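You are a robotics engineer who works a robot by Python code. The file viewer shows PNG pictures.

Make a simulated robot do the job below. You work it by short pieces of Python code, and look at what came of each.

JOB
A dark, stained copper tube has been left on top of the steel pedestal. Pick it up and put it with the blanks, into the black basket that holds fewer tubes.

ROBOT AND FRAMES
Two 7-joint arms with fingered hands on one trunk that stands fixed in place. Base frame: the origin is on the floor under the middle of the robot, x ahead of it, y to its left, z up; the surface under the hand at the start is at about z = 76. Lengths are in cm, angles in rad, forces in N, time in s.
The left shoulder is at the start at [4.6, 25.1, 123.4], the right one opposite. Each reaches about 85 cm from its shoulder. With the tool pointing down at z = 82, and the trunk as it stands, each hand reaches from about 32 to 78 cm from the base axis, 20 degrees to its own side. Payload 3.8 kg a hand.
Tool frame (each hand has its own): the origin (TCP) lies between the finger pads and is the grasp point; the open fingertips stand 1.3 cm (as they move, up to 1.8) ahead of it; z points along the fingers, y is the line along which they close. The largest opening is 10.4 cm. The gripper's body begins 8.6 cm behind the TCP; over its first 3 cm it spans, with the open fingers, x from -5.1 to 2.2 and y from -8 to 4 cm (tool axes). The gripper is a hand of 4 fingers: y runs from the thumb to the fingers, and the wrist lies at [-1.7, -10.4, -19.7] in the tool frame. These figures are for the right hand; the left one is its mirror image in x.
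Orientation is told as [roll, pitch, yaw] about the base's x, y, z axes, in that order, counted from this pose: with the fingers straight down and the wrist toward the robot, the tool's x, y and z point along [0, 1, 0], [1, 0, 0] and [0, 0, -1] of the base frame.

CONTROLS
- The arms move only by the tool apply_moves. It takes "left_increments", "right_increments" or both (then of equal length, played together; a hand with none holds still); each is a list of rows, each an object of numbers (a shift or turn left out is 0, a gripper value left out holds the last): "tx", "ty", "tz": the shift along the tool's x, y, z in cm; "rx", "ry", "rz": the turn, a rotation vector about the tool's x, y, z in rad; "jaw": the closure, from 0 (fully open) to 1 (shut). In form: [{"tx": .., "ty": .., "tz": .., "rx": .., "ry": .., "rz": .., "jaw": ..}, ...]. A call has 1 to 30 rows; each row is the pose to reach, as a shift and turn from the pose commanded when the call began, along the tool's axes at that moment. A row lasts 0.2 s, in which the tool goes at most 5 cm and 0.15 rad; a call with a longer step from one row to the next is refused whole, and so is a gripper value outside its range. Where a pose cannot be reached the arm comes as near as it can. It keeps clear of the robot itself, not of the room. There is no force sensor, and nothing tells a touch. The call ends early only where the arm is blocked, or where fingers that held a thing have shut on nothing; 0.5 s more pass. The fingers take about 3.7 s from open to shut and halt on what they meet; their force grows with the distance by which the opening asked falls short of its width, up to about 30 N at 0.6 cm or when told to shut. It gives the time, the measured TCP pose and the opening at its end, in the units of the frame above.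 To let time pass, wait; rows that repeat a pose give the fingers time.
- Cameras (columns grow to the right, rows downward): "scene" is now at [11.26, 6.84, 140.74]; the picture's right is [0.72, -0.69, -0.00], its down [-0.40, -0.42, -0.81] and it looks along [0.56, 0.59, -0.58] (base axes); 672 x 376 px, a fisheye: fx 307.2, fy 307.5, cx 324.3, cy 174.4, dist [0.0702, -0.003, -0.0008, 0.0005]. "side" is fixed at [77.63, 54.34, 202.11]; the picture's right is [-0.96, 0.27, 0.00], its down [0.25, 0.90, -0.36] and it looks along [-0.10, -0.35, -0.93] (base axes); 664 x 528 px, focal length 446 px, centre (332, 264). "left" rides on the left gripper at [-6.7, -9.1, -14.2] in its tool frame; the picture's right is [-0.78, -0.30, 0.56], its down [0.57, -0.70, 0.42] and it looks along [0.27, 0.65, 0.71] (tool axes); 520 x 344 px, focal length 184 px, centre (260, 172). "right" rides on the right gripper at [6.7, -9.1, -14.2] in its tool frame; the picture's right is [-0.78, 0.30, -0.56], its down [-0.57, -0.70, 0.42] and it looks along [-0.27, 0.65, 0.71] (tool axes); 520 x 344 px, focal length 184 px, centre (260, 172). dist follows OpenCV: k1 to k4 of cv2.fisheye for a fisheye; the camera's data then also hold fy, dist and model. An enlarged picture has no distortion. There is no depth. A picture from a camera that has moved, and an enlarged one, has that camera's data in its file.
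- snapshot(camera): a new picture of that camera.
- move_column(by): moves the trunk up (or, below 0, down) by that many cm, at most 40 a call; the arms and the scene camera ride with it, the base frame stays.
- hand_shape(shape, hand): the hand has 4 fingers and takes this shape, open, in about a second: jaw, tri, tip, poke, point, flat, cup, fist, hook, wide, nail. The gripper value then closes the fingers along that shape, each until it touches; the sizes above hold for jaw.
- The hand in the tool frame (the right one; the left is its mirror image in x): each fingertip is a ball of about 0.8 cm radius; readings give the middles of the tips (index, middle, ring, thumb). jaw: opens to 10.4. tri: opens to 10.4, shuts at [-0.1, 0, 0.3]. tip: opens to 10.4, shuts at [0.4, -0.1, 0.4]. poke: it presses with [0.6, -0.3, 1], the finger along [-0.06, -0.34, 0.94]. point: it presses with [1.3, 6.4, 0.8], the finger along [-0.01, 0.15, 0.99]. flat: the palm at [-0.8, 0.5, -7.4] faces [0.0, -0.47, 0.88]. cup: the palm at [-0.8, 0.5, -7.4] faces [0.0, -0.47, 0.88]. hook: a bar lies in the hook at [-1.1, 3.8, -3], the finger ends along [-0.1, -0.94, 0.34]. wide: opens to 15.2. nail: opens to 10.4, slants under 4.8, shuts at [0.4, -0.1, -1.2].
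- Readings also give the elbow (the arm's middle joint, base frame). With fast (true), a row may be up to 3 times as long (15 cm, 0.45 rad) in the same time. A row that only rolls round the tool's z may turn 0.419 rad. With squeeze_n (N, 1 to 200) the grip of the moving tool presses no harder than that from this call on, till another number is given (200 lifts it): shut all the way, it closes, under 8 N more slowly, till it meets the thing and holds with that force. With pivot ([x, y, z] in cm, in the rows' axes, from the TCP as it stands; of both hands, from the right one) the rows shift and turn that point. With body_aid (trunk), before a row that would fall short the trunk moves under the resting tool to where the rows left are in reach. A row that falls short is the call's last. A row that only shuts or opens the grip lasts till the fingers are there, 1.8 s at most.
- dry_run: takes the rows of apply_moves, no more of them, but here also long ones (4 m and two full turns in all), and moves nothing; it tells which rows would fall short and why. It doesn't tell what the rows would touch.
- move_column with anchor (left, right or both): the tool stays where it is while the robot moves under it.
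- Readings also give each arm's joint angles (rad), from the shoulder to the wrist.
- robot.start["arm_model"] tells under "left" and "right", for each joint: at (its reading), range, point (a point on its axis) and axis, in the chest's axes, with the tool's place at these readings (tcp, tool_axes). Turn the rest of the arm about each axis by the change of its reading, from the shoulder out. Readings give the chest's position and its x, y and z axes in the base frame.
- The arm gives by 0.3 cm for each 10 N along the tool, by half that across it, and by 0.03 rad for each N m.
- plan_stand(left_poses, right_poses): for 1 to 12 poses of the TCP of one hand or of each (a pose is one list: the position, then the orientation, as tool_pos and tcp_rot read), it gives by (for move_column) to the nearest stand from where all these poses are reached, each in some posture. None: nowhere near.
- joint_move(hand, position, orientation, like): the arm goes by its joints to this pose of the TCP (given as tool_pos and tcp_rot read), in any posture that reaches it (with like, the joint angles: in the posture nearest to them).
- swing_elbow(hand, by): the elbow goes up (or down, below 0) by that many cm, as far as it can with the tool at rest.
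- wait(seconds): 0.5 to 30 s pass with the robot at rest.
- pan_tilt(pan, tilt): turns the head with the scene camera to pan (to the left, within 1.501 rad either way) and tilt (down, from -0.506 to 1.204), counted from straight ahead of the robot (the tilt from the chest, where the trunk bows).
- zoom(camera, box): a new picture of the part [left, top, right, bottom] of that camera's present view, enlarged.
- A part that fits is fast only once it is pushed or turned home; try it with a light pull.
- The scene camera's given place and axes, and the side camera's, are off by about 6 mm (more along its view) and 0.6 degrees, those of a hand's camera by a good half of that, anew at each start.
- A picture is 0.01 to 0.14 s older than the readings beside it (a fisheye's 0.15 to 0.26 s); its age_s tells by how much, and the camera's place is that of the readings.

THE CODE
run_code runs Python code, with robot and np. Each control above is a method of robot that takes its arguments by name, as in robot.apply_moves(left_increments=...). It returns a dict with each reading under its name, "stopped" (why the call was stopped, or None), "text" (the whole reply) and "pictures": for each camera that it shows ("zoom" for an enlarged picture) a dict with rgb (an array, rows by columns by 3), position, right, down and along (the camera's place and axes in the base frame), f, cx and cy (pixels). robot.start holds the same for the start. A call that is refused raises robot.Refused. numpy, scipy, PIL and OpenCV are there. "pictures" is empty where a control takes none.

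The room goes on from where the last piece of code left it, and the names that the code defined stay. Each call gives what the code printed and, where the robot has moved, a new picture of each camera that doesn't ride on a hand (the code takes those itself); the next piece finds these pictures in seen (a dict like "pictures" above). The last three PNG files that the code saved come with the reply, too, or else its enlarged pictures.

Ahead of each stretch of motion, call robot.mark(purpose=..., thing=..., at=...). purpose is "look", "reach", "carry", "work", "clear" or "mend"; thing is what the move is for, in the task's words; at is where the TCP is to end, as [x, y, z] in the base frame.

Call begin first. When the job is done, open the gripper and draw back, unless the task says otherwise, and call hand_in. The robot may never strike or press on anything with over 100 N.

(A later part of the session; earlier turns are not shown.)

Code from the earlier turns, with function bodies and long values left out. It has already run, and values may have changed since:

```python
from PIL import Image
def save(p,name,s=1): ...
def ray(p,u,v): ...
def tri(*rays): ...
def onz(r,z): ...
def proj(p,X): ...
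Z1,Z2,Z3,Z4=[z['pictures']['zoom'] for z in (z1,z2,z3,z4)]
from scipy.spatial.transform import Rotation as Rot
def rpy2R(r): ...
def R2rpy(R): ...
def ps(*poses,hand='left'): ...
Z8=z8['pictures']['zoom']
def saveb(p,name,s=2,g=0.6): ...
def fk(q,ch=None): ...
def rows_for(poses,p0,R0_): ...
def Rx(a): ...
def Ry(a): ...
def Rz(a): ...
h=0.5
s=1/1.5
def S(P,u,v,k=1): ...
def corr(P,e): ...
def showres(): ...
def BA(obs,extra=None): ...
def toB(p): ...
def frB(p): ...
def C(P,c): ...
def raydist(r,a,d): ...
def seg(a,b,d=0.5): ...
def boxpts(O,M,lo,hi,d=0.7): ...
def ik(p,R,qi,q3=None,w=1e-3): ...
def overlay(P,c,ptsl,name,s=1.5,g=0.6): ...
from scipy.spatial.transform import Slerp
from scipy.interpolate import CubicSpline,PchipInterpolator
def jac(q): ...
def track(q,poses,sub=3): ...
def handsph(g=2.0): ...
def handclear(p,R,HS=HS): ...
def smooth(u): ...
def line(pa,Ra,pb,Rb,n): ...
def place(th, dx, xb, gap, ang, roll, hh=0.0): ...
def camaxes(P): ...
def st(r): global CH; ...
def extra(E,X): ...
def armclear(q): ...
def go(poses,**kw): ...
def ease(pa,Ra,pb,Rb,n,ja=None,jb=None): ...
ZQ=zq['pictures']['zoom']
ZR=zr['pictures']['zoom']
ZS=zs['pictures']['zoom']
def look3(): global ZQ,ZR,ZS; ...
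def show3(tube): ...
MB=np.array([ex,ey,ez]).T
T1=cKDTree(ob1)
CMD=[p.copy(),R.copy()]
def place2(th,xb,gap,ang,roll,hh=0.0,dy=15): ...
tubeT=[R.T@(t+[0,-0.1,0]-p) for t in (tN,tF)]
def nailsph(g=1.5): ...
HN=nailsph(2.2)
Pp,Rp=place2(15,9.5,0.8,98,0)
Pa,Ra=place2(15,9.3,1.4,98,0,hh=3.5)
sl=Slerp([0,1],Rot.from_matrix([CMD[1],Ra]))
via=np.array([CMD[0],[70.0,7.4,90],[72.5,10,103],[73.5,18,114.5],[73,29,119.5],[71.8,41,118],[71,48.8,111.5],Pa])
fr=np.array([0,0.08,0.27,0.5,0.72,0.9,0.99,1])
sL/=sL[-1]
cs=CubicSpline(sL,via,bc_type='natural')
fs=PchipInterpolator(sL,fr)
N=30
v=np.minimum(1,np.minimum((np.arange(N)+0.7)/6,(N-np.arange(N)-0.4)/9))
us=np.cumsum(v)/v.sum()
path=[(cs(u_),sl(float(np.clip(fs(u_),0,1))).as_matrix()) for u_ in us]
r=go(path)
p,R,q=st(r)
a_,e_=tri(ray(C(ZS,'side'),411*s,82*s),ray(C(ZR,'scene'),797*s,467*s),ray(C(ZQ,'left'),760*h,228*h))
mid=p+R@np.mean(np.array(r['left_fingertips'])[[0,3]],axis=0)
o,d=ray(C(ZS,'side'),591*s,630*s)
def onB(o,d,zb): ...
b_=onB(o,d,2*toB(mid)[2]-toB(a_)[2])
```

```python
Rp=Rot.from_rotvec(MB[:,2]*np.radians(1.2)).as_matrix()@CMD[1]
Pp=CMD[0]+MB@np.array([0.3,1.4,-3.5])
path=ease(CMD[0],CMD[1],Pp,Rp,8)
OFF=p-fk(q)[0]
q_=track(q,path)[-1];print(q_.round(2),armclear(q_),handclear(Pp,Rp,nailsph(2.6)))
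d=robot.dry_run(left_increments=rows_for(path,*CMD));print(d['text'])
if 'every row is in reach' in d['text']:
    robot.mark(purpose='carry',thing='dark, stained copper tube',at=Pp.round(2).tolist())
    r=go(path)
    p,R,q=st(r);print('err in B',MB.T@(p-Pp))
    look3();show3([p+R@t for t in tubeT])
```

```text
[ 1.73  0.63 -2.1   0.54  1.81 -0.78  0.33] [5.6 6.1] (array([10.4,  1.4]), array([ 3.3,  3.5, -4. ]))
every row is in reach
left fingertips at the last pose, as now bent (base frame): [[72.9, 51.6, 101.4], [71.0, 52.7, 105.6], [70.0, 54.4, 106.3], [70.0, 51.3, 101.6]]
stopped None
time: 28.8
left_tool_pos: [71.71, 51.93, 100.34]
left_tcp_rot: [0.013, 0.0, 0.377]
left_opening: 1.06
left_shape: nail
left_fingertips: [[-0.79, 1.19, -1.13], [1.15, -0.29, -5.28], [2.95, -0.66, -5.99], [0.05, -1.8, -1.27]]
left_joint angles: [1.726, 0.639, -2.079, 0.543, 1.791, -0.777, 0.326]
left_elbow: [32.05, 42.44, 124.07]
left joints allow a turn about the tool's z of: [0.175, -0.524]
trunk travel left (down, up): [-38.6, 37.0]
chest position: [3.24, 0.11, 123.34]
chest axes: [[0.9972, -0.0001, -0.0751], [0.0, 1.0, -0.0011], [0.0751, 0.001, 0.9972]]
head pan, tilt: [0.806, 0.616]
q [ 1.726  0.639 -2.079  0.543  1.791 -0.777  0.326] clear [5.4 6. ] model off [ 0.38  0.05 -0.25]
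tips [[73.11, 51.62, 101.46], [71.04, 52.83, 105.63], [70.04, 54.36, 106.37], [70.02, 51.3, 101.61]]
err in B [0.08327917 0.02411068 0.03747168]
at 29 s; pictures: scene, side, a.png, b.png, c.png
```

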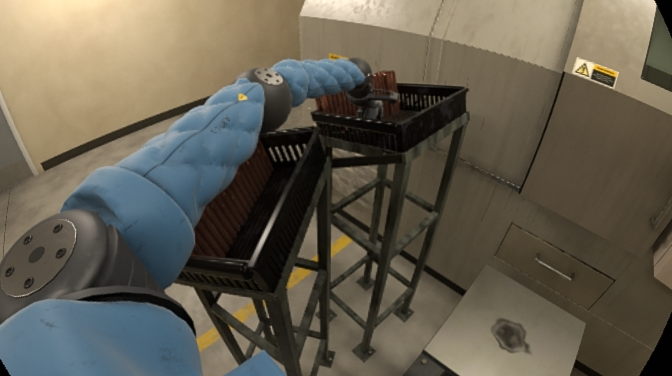

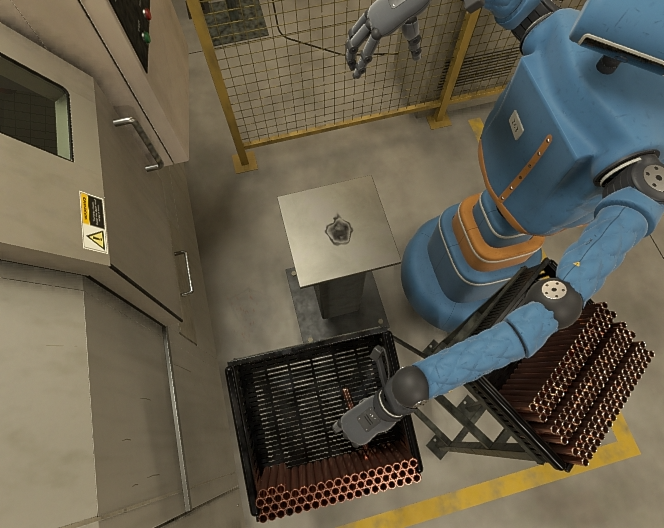

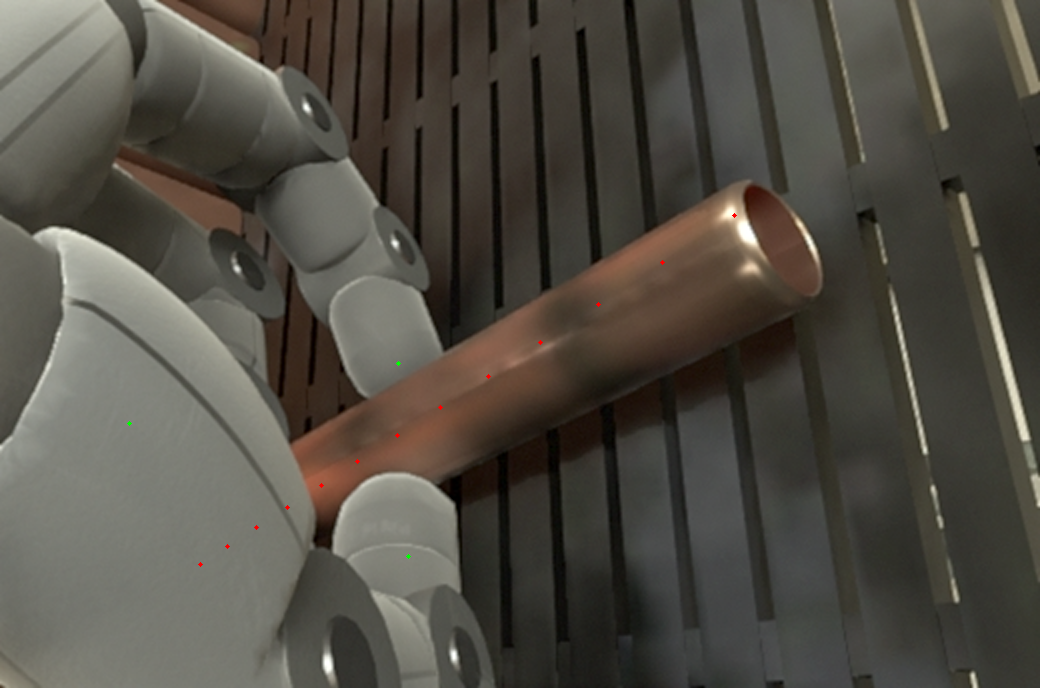

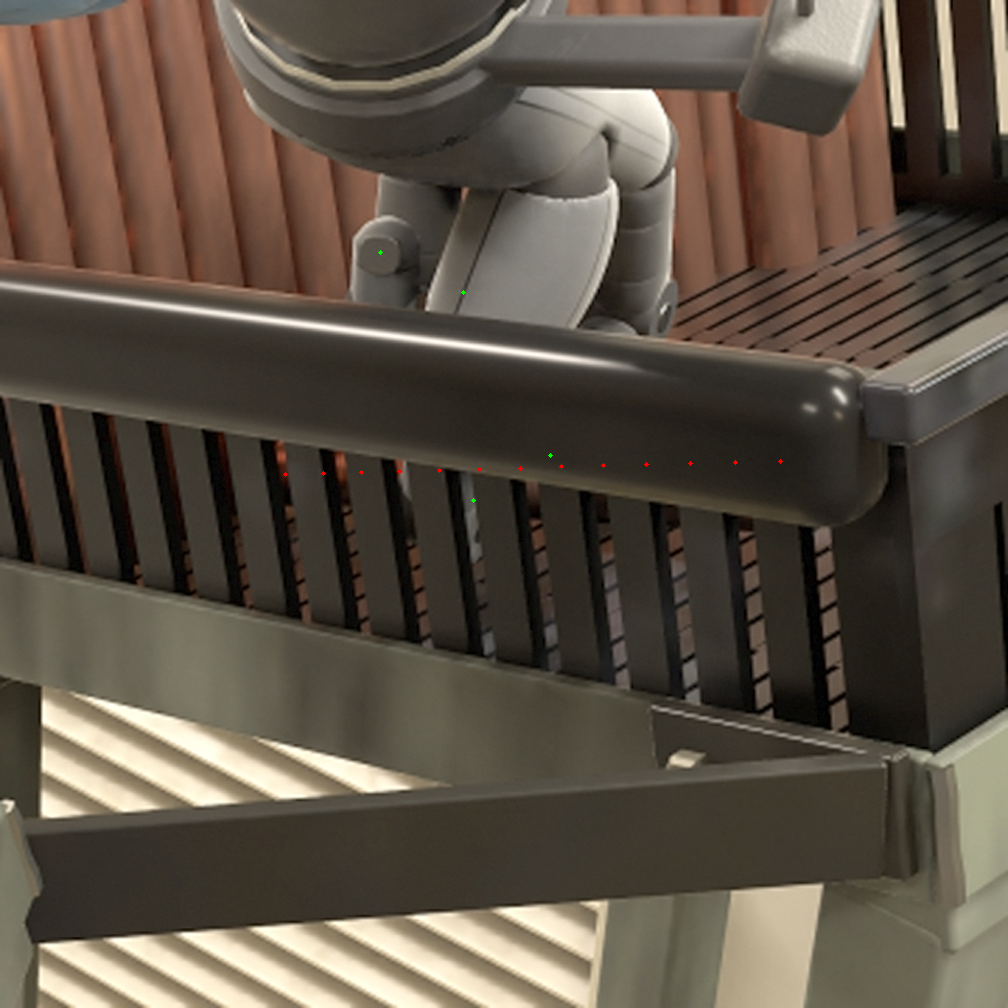

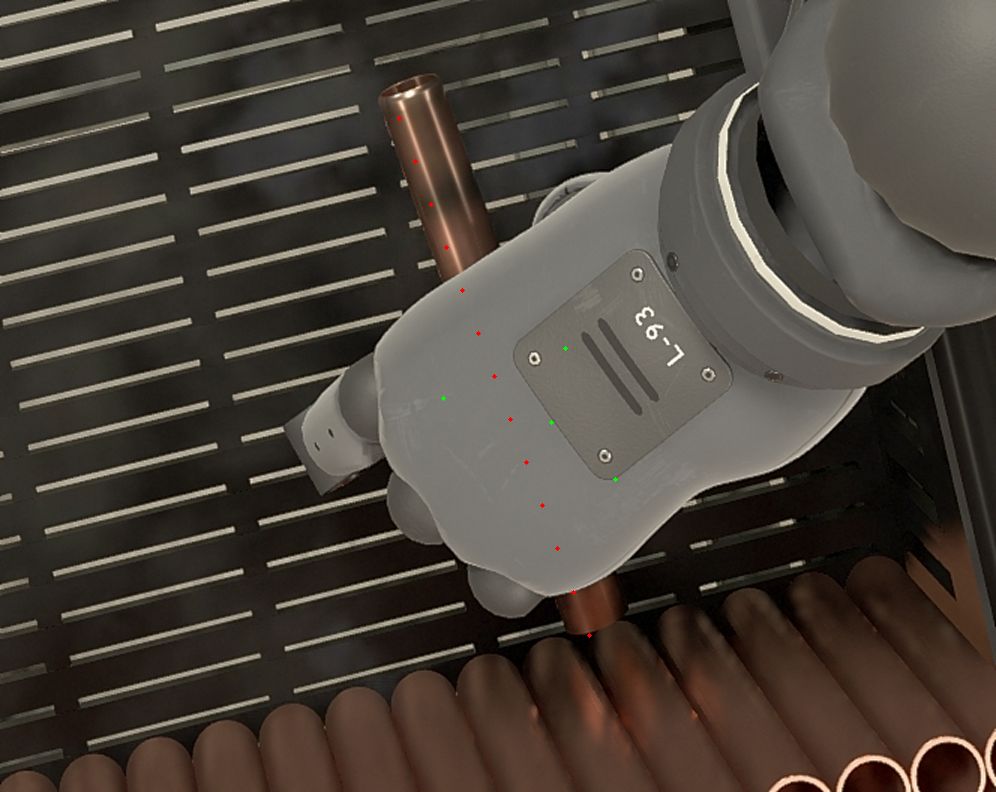

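```python
Pe=np.array([65,44,124.]);Re=CMD[1].copy()
via=np.array([CMD[0],CMD[0]+[-0.1,0.1,5],CMD[0]+[-0.8,-1.2,13],Pe])
sL=np.r_[0,np.cumsum(np.linalg.norm(np.diff(via,axis=0),axis=1))];sL/=sL[-1]
cs=CubicSpline(sL,via,bc_type='natural');N=18
path=[(cs(smooth((i+1)/N)),Re,float(np.clip(0.66*(1-(i-4)/12),0,0.66))) for i in range(N)]
for ps_,q_ in zip(path,track(q,path)): print(ps_[0].round(1),round(ps_[2],2),armclear(q_),handclear(ps_[0],ps_[1],nailsph(0.8+5.2*(1-ps_[2])))[0])
d=robot.dry_run(left_increments=rows_for(path,*CMD));print(d['text'])
robot.mark(purpose='clear',thing='dark, stained copper tube',at=Pe.tolist())
r=go([(CMD[0].copy(),CMD[1],0.66)])
p,R,q=st(r)
look3();show3([p+R@t for t in tubeT])
```

```text
[ 71.6  51.9 100.5] 0.66 [5.8 6.4] [10.6  1.4]
[ 71.6  51.9 101.2] 0.66 [6.3 7.1] [10.9  1.6]
[ 71.6  52.  102.3] 0.66 [7.2 8.1] [11.6  1.8]
[ 71.6  52.  103.7] 0.66 [8.3 9.5] [12.5  2.1]
[ 71.5  52.  105.4] 0.66 [ 9.6 11.1] [13.5  2.5]
[ 71.5  51.9 107.3] 0.6 [11.2 12.9] [14.7  3.1]
[ 71.4  51.6 109.4] 0.55 [11.9 14.8] [15.2  3.5]
[ 71.1  51.2 111.6] 0.49 [12.3 16.7] [15.6  4.4]
[ 70.7  50.6 113.7] 0.44 [12.8 18.6] [15.4  5.5]
[ 70.1  49.8 115.6] 0.38 [13.3 20.3] [15.2  6.7]
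[ 69.4  48.8 117.4] 0.33 [13.8 21.9] [15.   7.8]
[ 68.5  47.8 119. ] 0.27 [14.1 23.3] [15.1  8.9]
[ 67.6  46.9 120.4] 0.22 [14.4 24.5] [15.3  9.8]
[ 66.8  45.9 121.6] 0.17 [14.6 25.6] [15.6 10.7]
[ 66.   45.1 122.6] 0.11 [14.8 26.5] [16.  11.5]
[ 65.5  44.5 123.4] 0.06 [14.9 27.2] [16.3 12.1]
[ 65.1  44.1 123.8] 0.0 [15.  27.7] [16.4 12.4]
[ 65.  44. 124.] 0.0 [15.1 27.8] [16.5 12.6]
every row is in reach
left fingertips at the last pose, as now bent (base frame): [[66.3, 43.7, 125.1], [64.3, 44.8, 129.3], [63.3, 46.5, 130.0], [63.4, 43.4, 125.2]]
stopped None
time: 30.3
left_tool_pos: [71.75, 51.92, 100.33]
left_tcp_rot: [0.013, 0.002, 0.377]
left_opening: 3.5
left_shape: nail
left_fingertips: [[-0.94, 2.36, -1.08], [1.13, -0.45, -4.55], [2.9, -0.69, -5.48], [-0.04, -2.64, -1.35]]
left_joint angles: [1.724, 0.634, -2.075, 0.534, 1.794, -0.78, 0.319]
left_elbow: [32.5, 41.9, 124.18]
left joints allow a turn about the tool's z of: [0.175, -0.524]
trunk travel left (down, up): [-38.6, 37.0]
chest position: [3.23, 0.11, 123.34]
chest axes: [[0.9972, -0.0001, -0.0751], [0.0, 1.0, -0.001], [0.0751, 0.001, 0.9972]]
head pan, tilt: [0.806, 0.616]
q [ 1.724  0.634 -2.075  0.534  1.794 -0.78   0.319] clear [5.4 6.1] model off [ 0.34  0.13 -0.34]
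tips [[74.3, 51.9, 101.39], [70.95, 52.75, 104.9], [70.08, 54.3, 105.85], [69.32, 50.9, 101.68]]
at 30 s; pictures: scene, side, a.png, b.png, c.png
```

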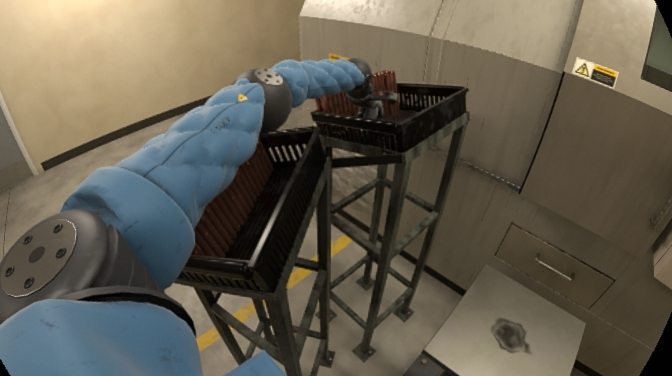

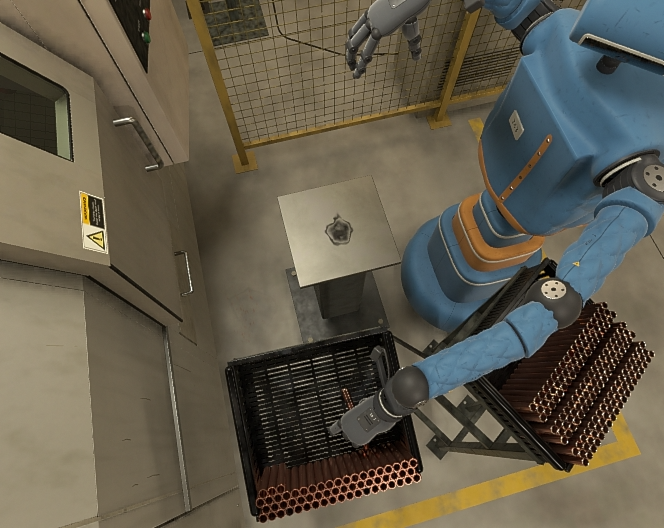

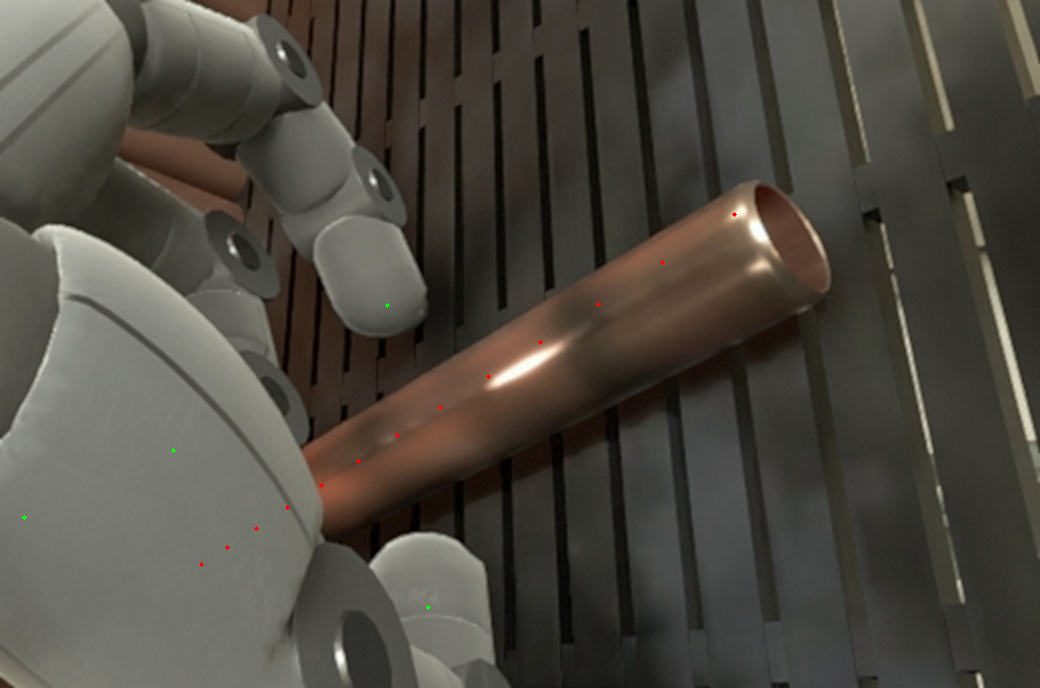

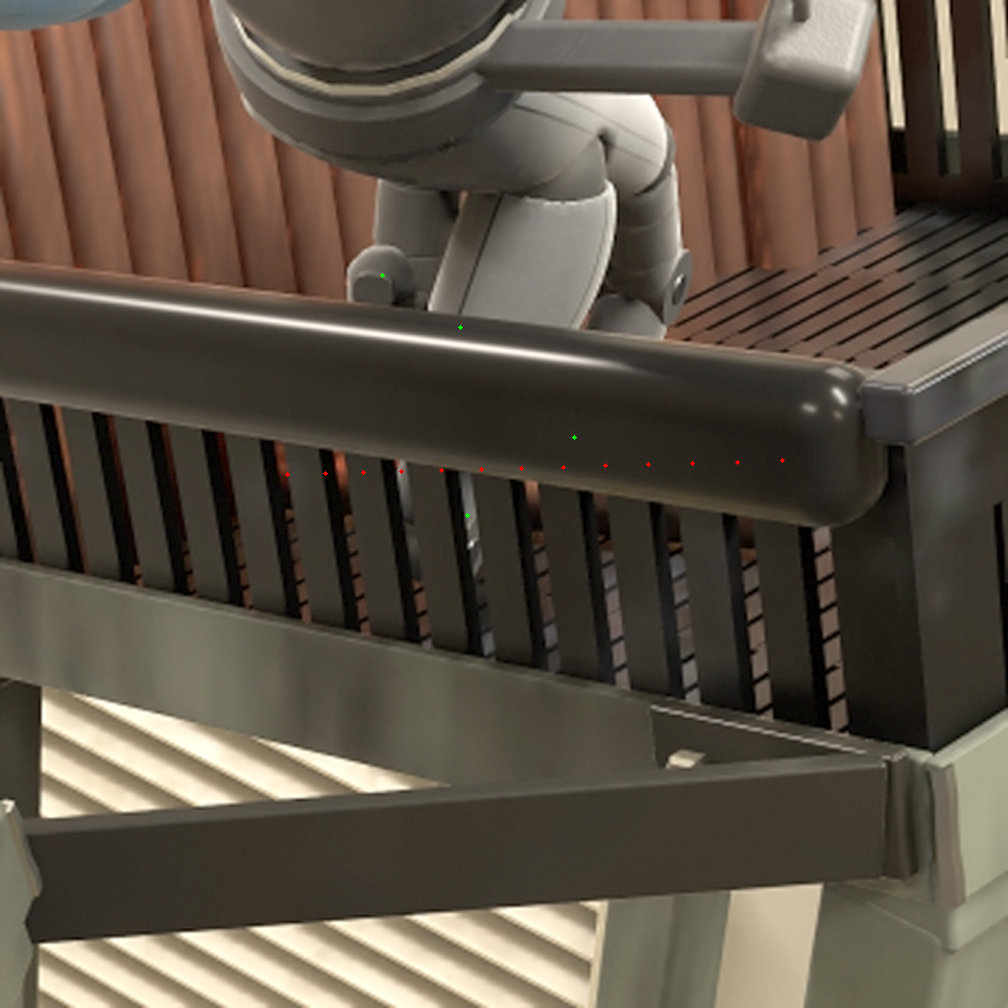

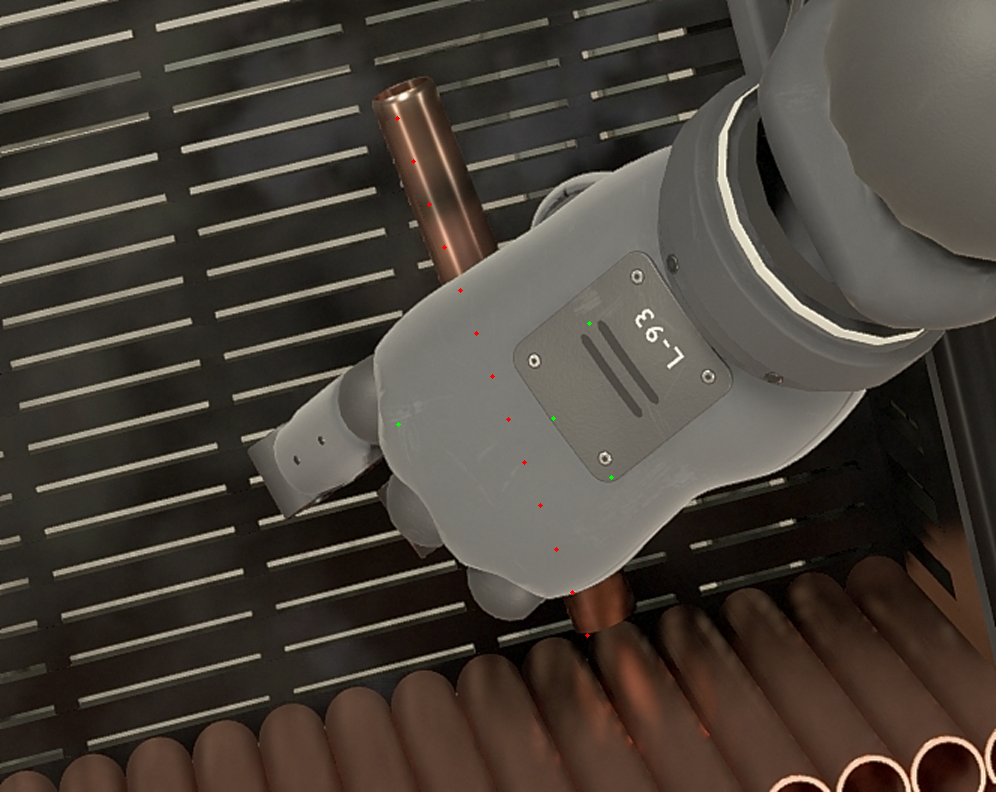

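```python
r=go(path)
p,R,q=st(r)
F1=robot.zoom(camera='side',box=[210,315,440,528])['pictures']['zoom']
F2=robot.zoom(camera='scene',box=[140,100,345,305])['pictures']['zoom']
F3=robot.snapshot(camera='left')['pictures']['left']
saveb(F1,'a.png',1.5,0.8);Image.fromarray(np.hstack([Z8['rgb'],F2['rgb']])).save('b.png');saveb(F3,'c.png',2,0.8)
```

```text
stopped None
time: 34.8
left_tool_pos: [64.88, 44.02, 123.95]
left_tcp_rot: [0.013, 0.002, 0.377]
left_opening: 9.75
left_shape: nail
left_fingertips: [[-1.27, 5.83, 0.29], [1.13, -0.45, -4.55], [2.9, -0.69, -5.48], [-0.05, -6.04, 0.08]]
left_joint angles: [2.327, 0.756, -2.159, 1.094, 1.644, -1.197, 0.646]
left_elbow: [25.23, 45.51, 138.14]
left joints allow a turn about the tool's z of: [0.873, -1.047]
trunk travel left (down, up): [-38.6, 37.0]
chest position: [3.07, 0.14, 123.56]
chest axes: [[0.9973, -0.0001, -0.0737], [0.0, 1.0, -0.001], [0.0737, 0.001, 0.9973]]
head pan, tilt: [0.806, 0.616]
q [ 2.327  0.756 -2.159  1.094  1.644 -1.197  0.646] clear [15.1 27.7] model off [ 0.34  0.07 -0.35]
tips [[70.77, 44.99, 123.63], [64.08, 44.85, 128.52], [63.21, 46.4, 129.47], [59.28, 41.75, 123.88]]
at 35 s; pictures: scene, side, a.png, b.png, c.png
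```

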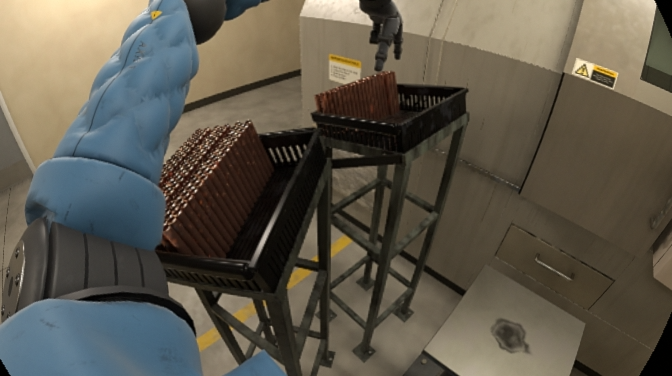

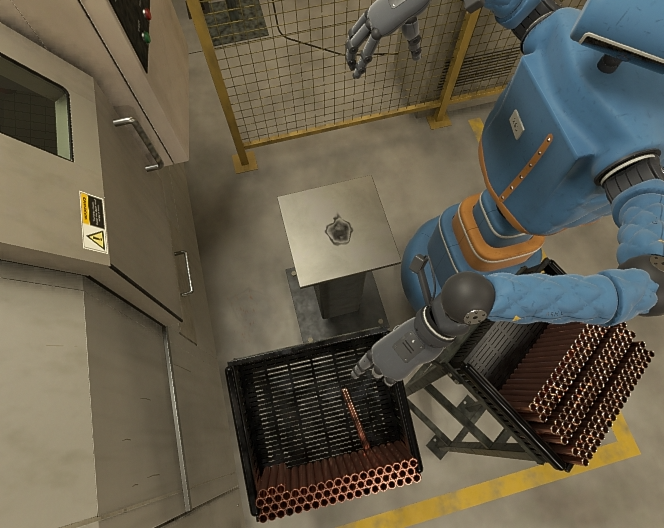

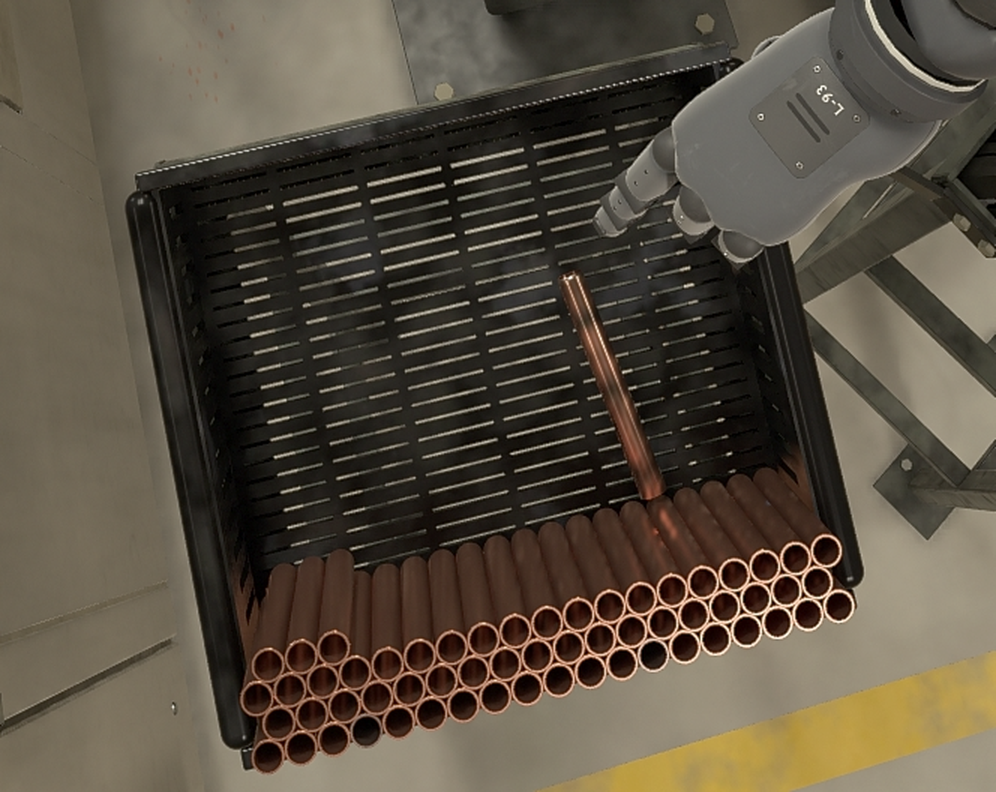

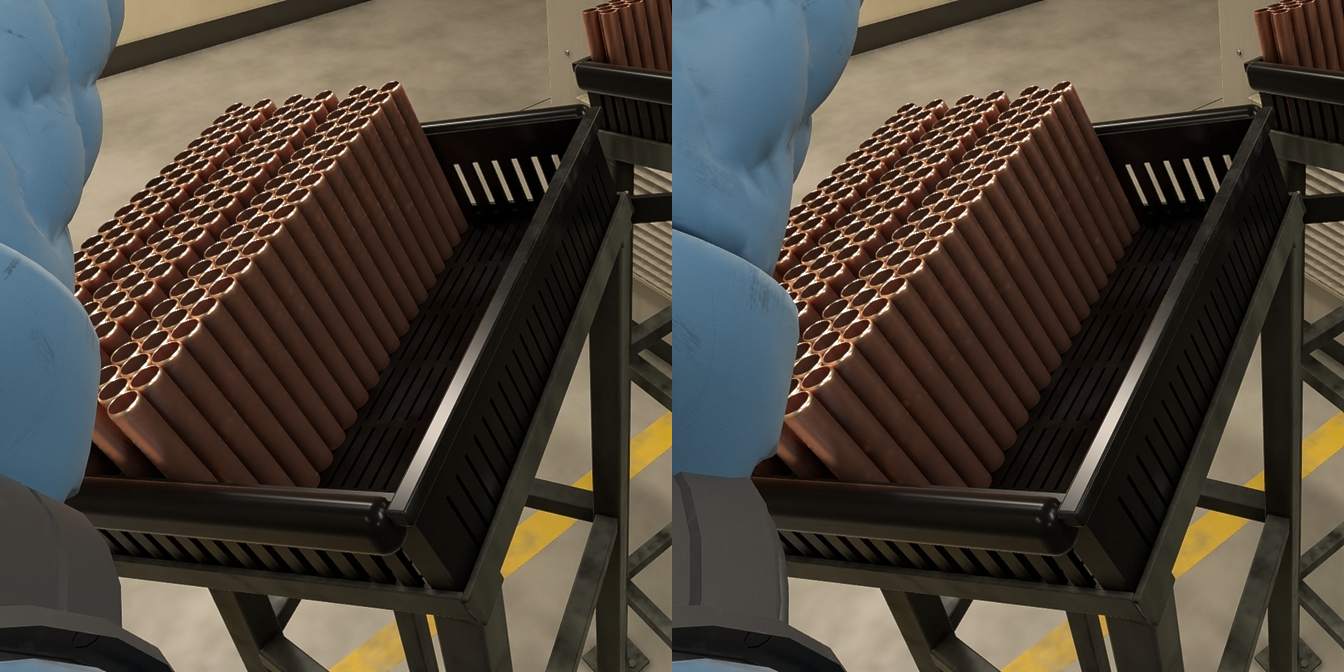

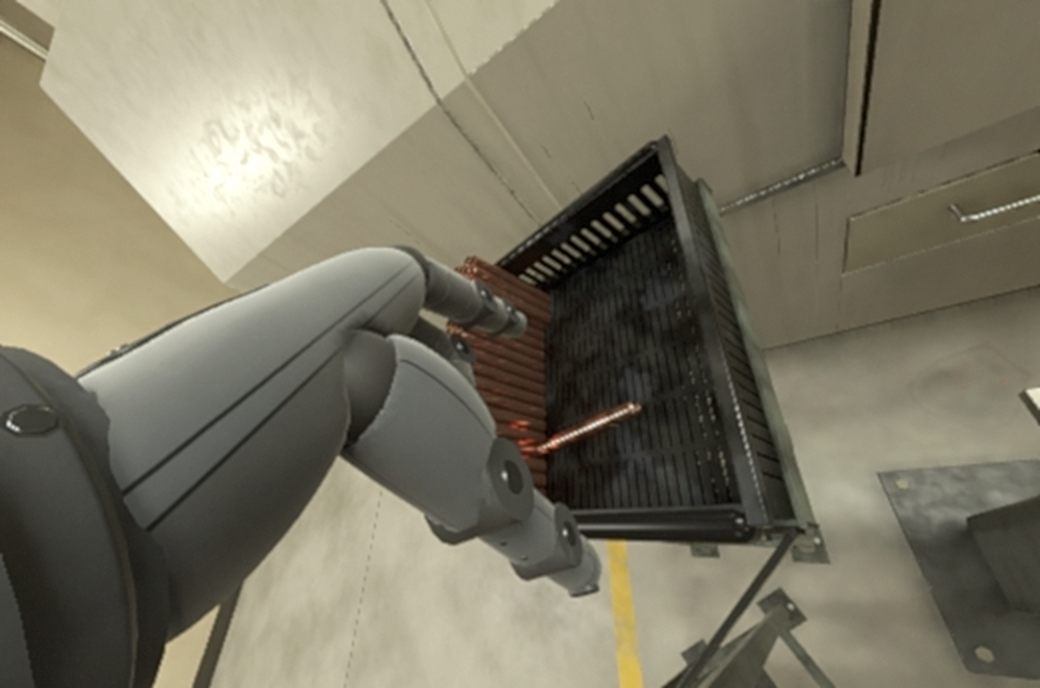

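```python
for P,a,b in ((ZS,(403,92),(602,622)),(F1,(570,276),(652,494))):
    print([toB(onB(*ray(C(P,'side'),u_*s,v_*s),-7.55)).round(2) for u_,v_ in (a,b)])
```

```text
[array([10.45, 11.21, -7.55]), array([ 8.44, 24.08, -7.55])]
[array([10.47, 11.21, -7.55]), array([ 8.46, 24.02, -7.55])]
at 35 s; pictures: none, as the robot has not moved
```

Request:
hand_in()

```text
Handed in.
```

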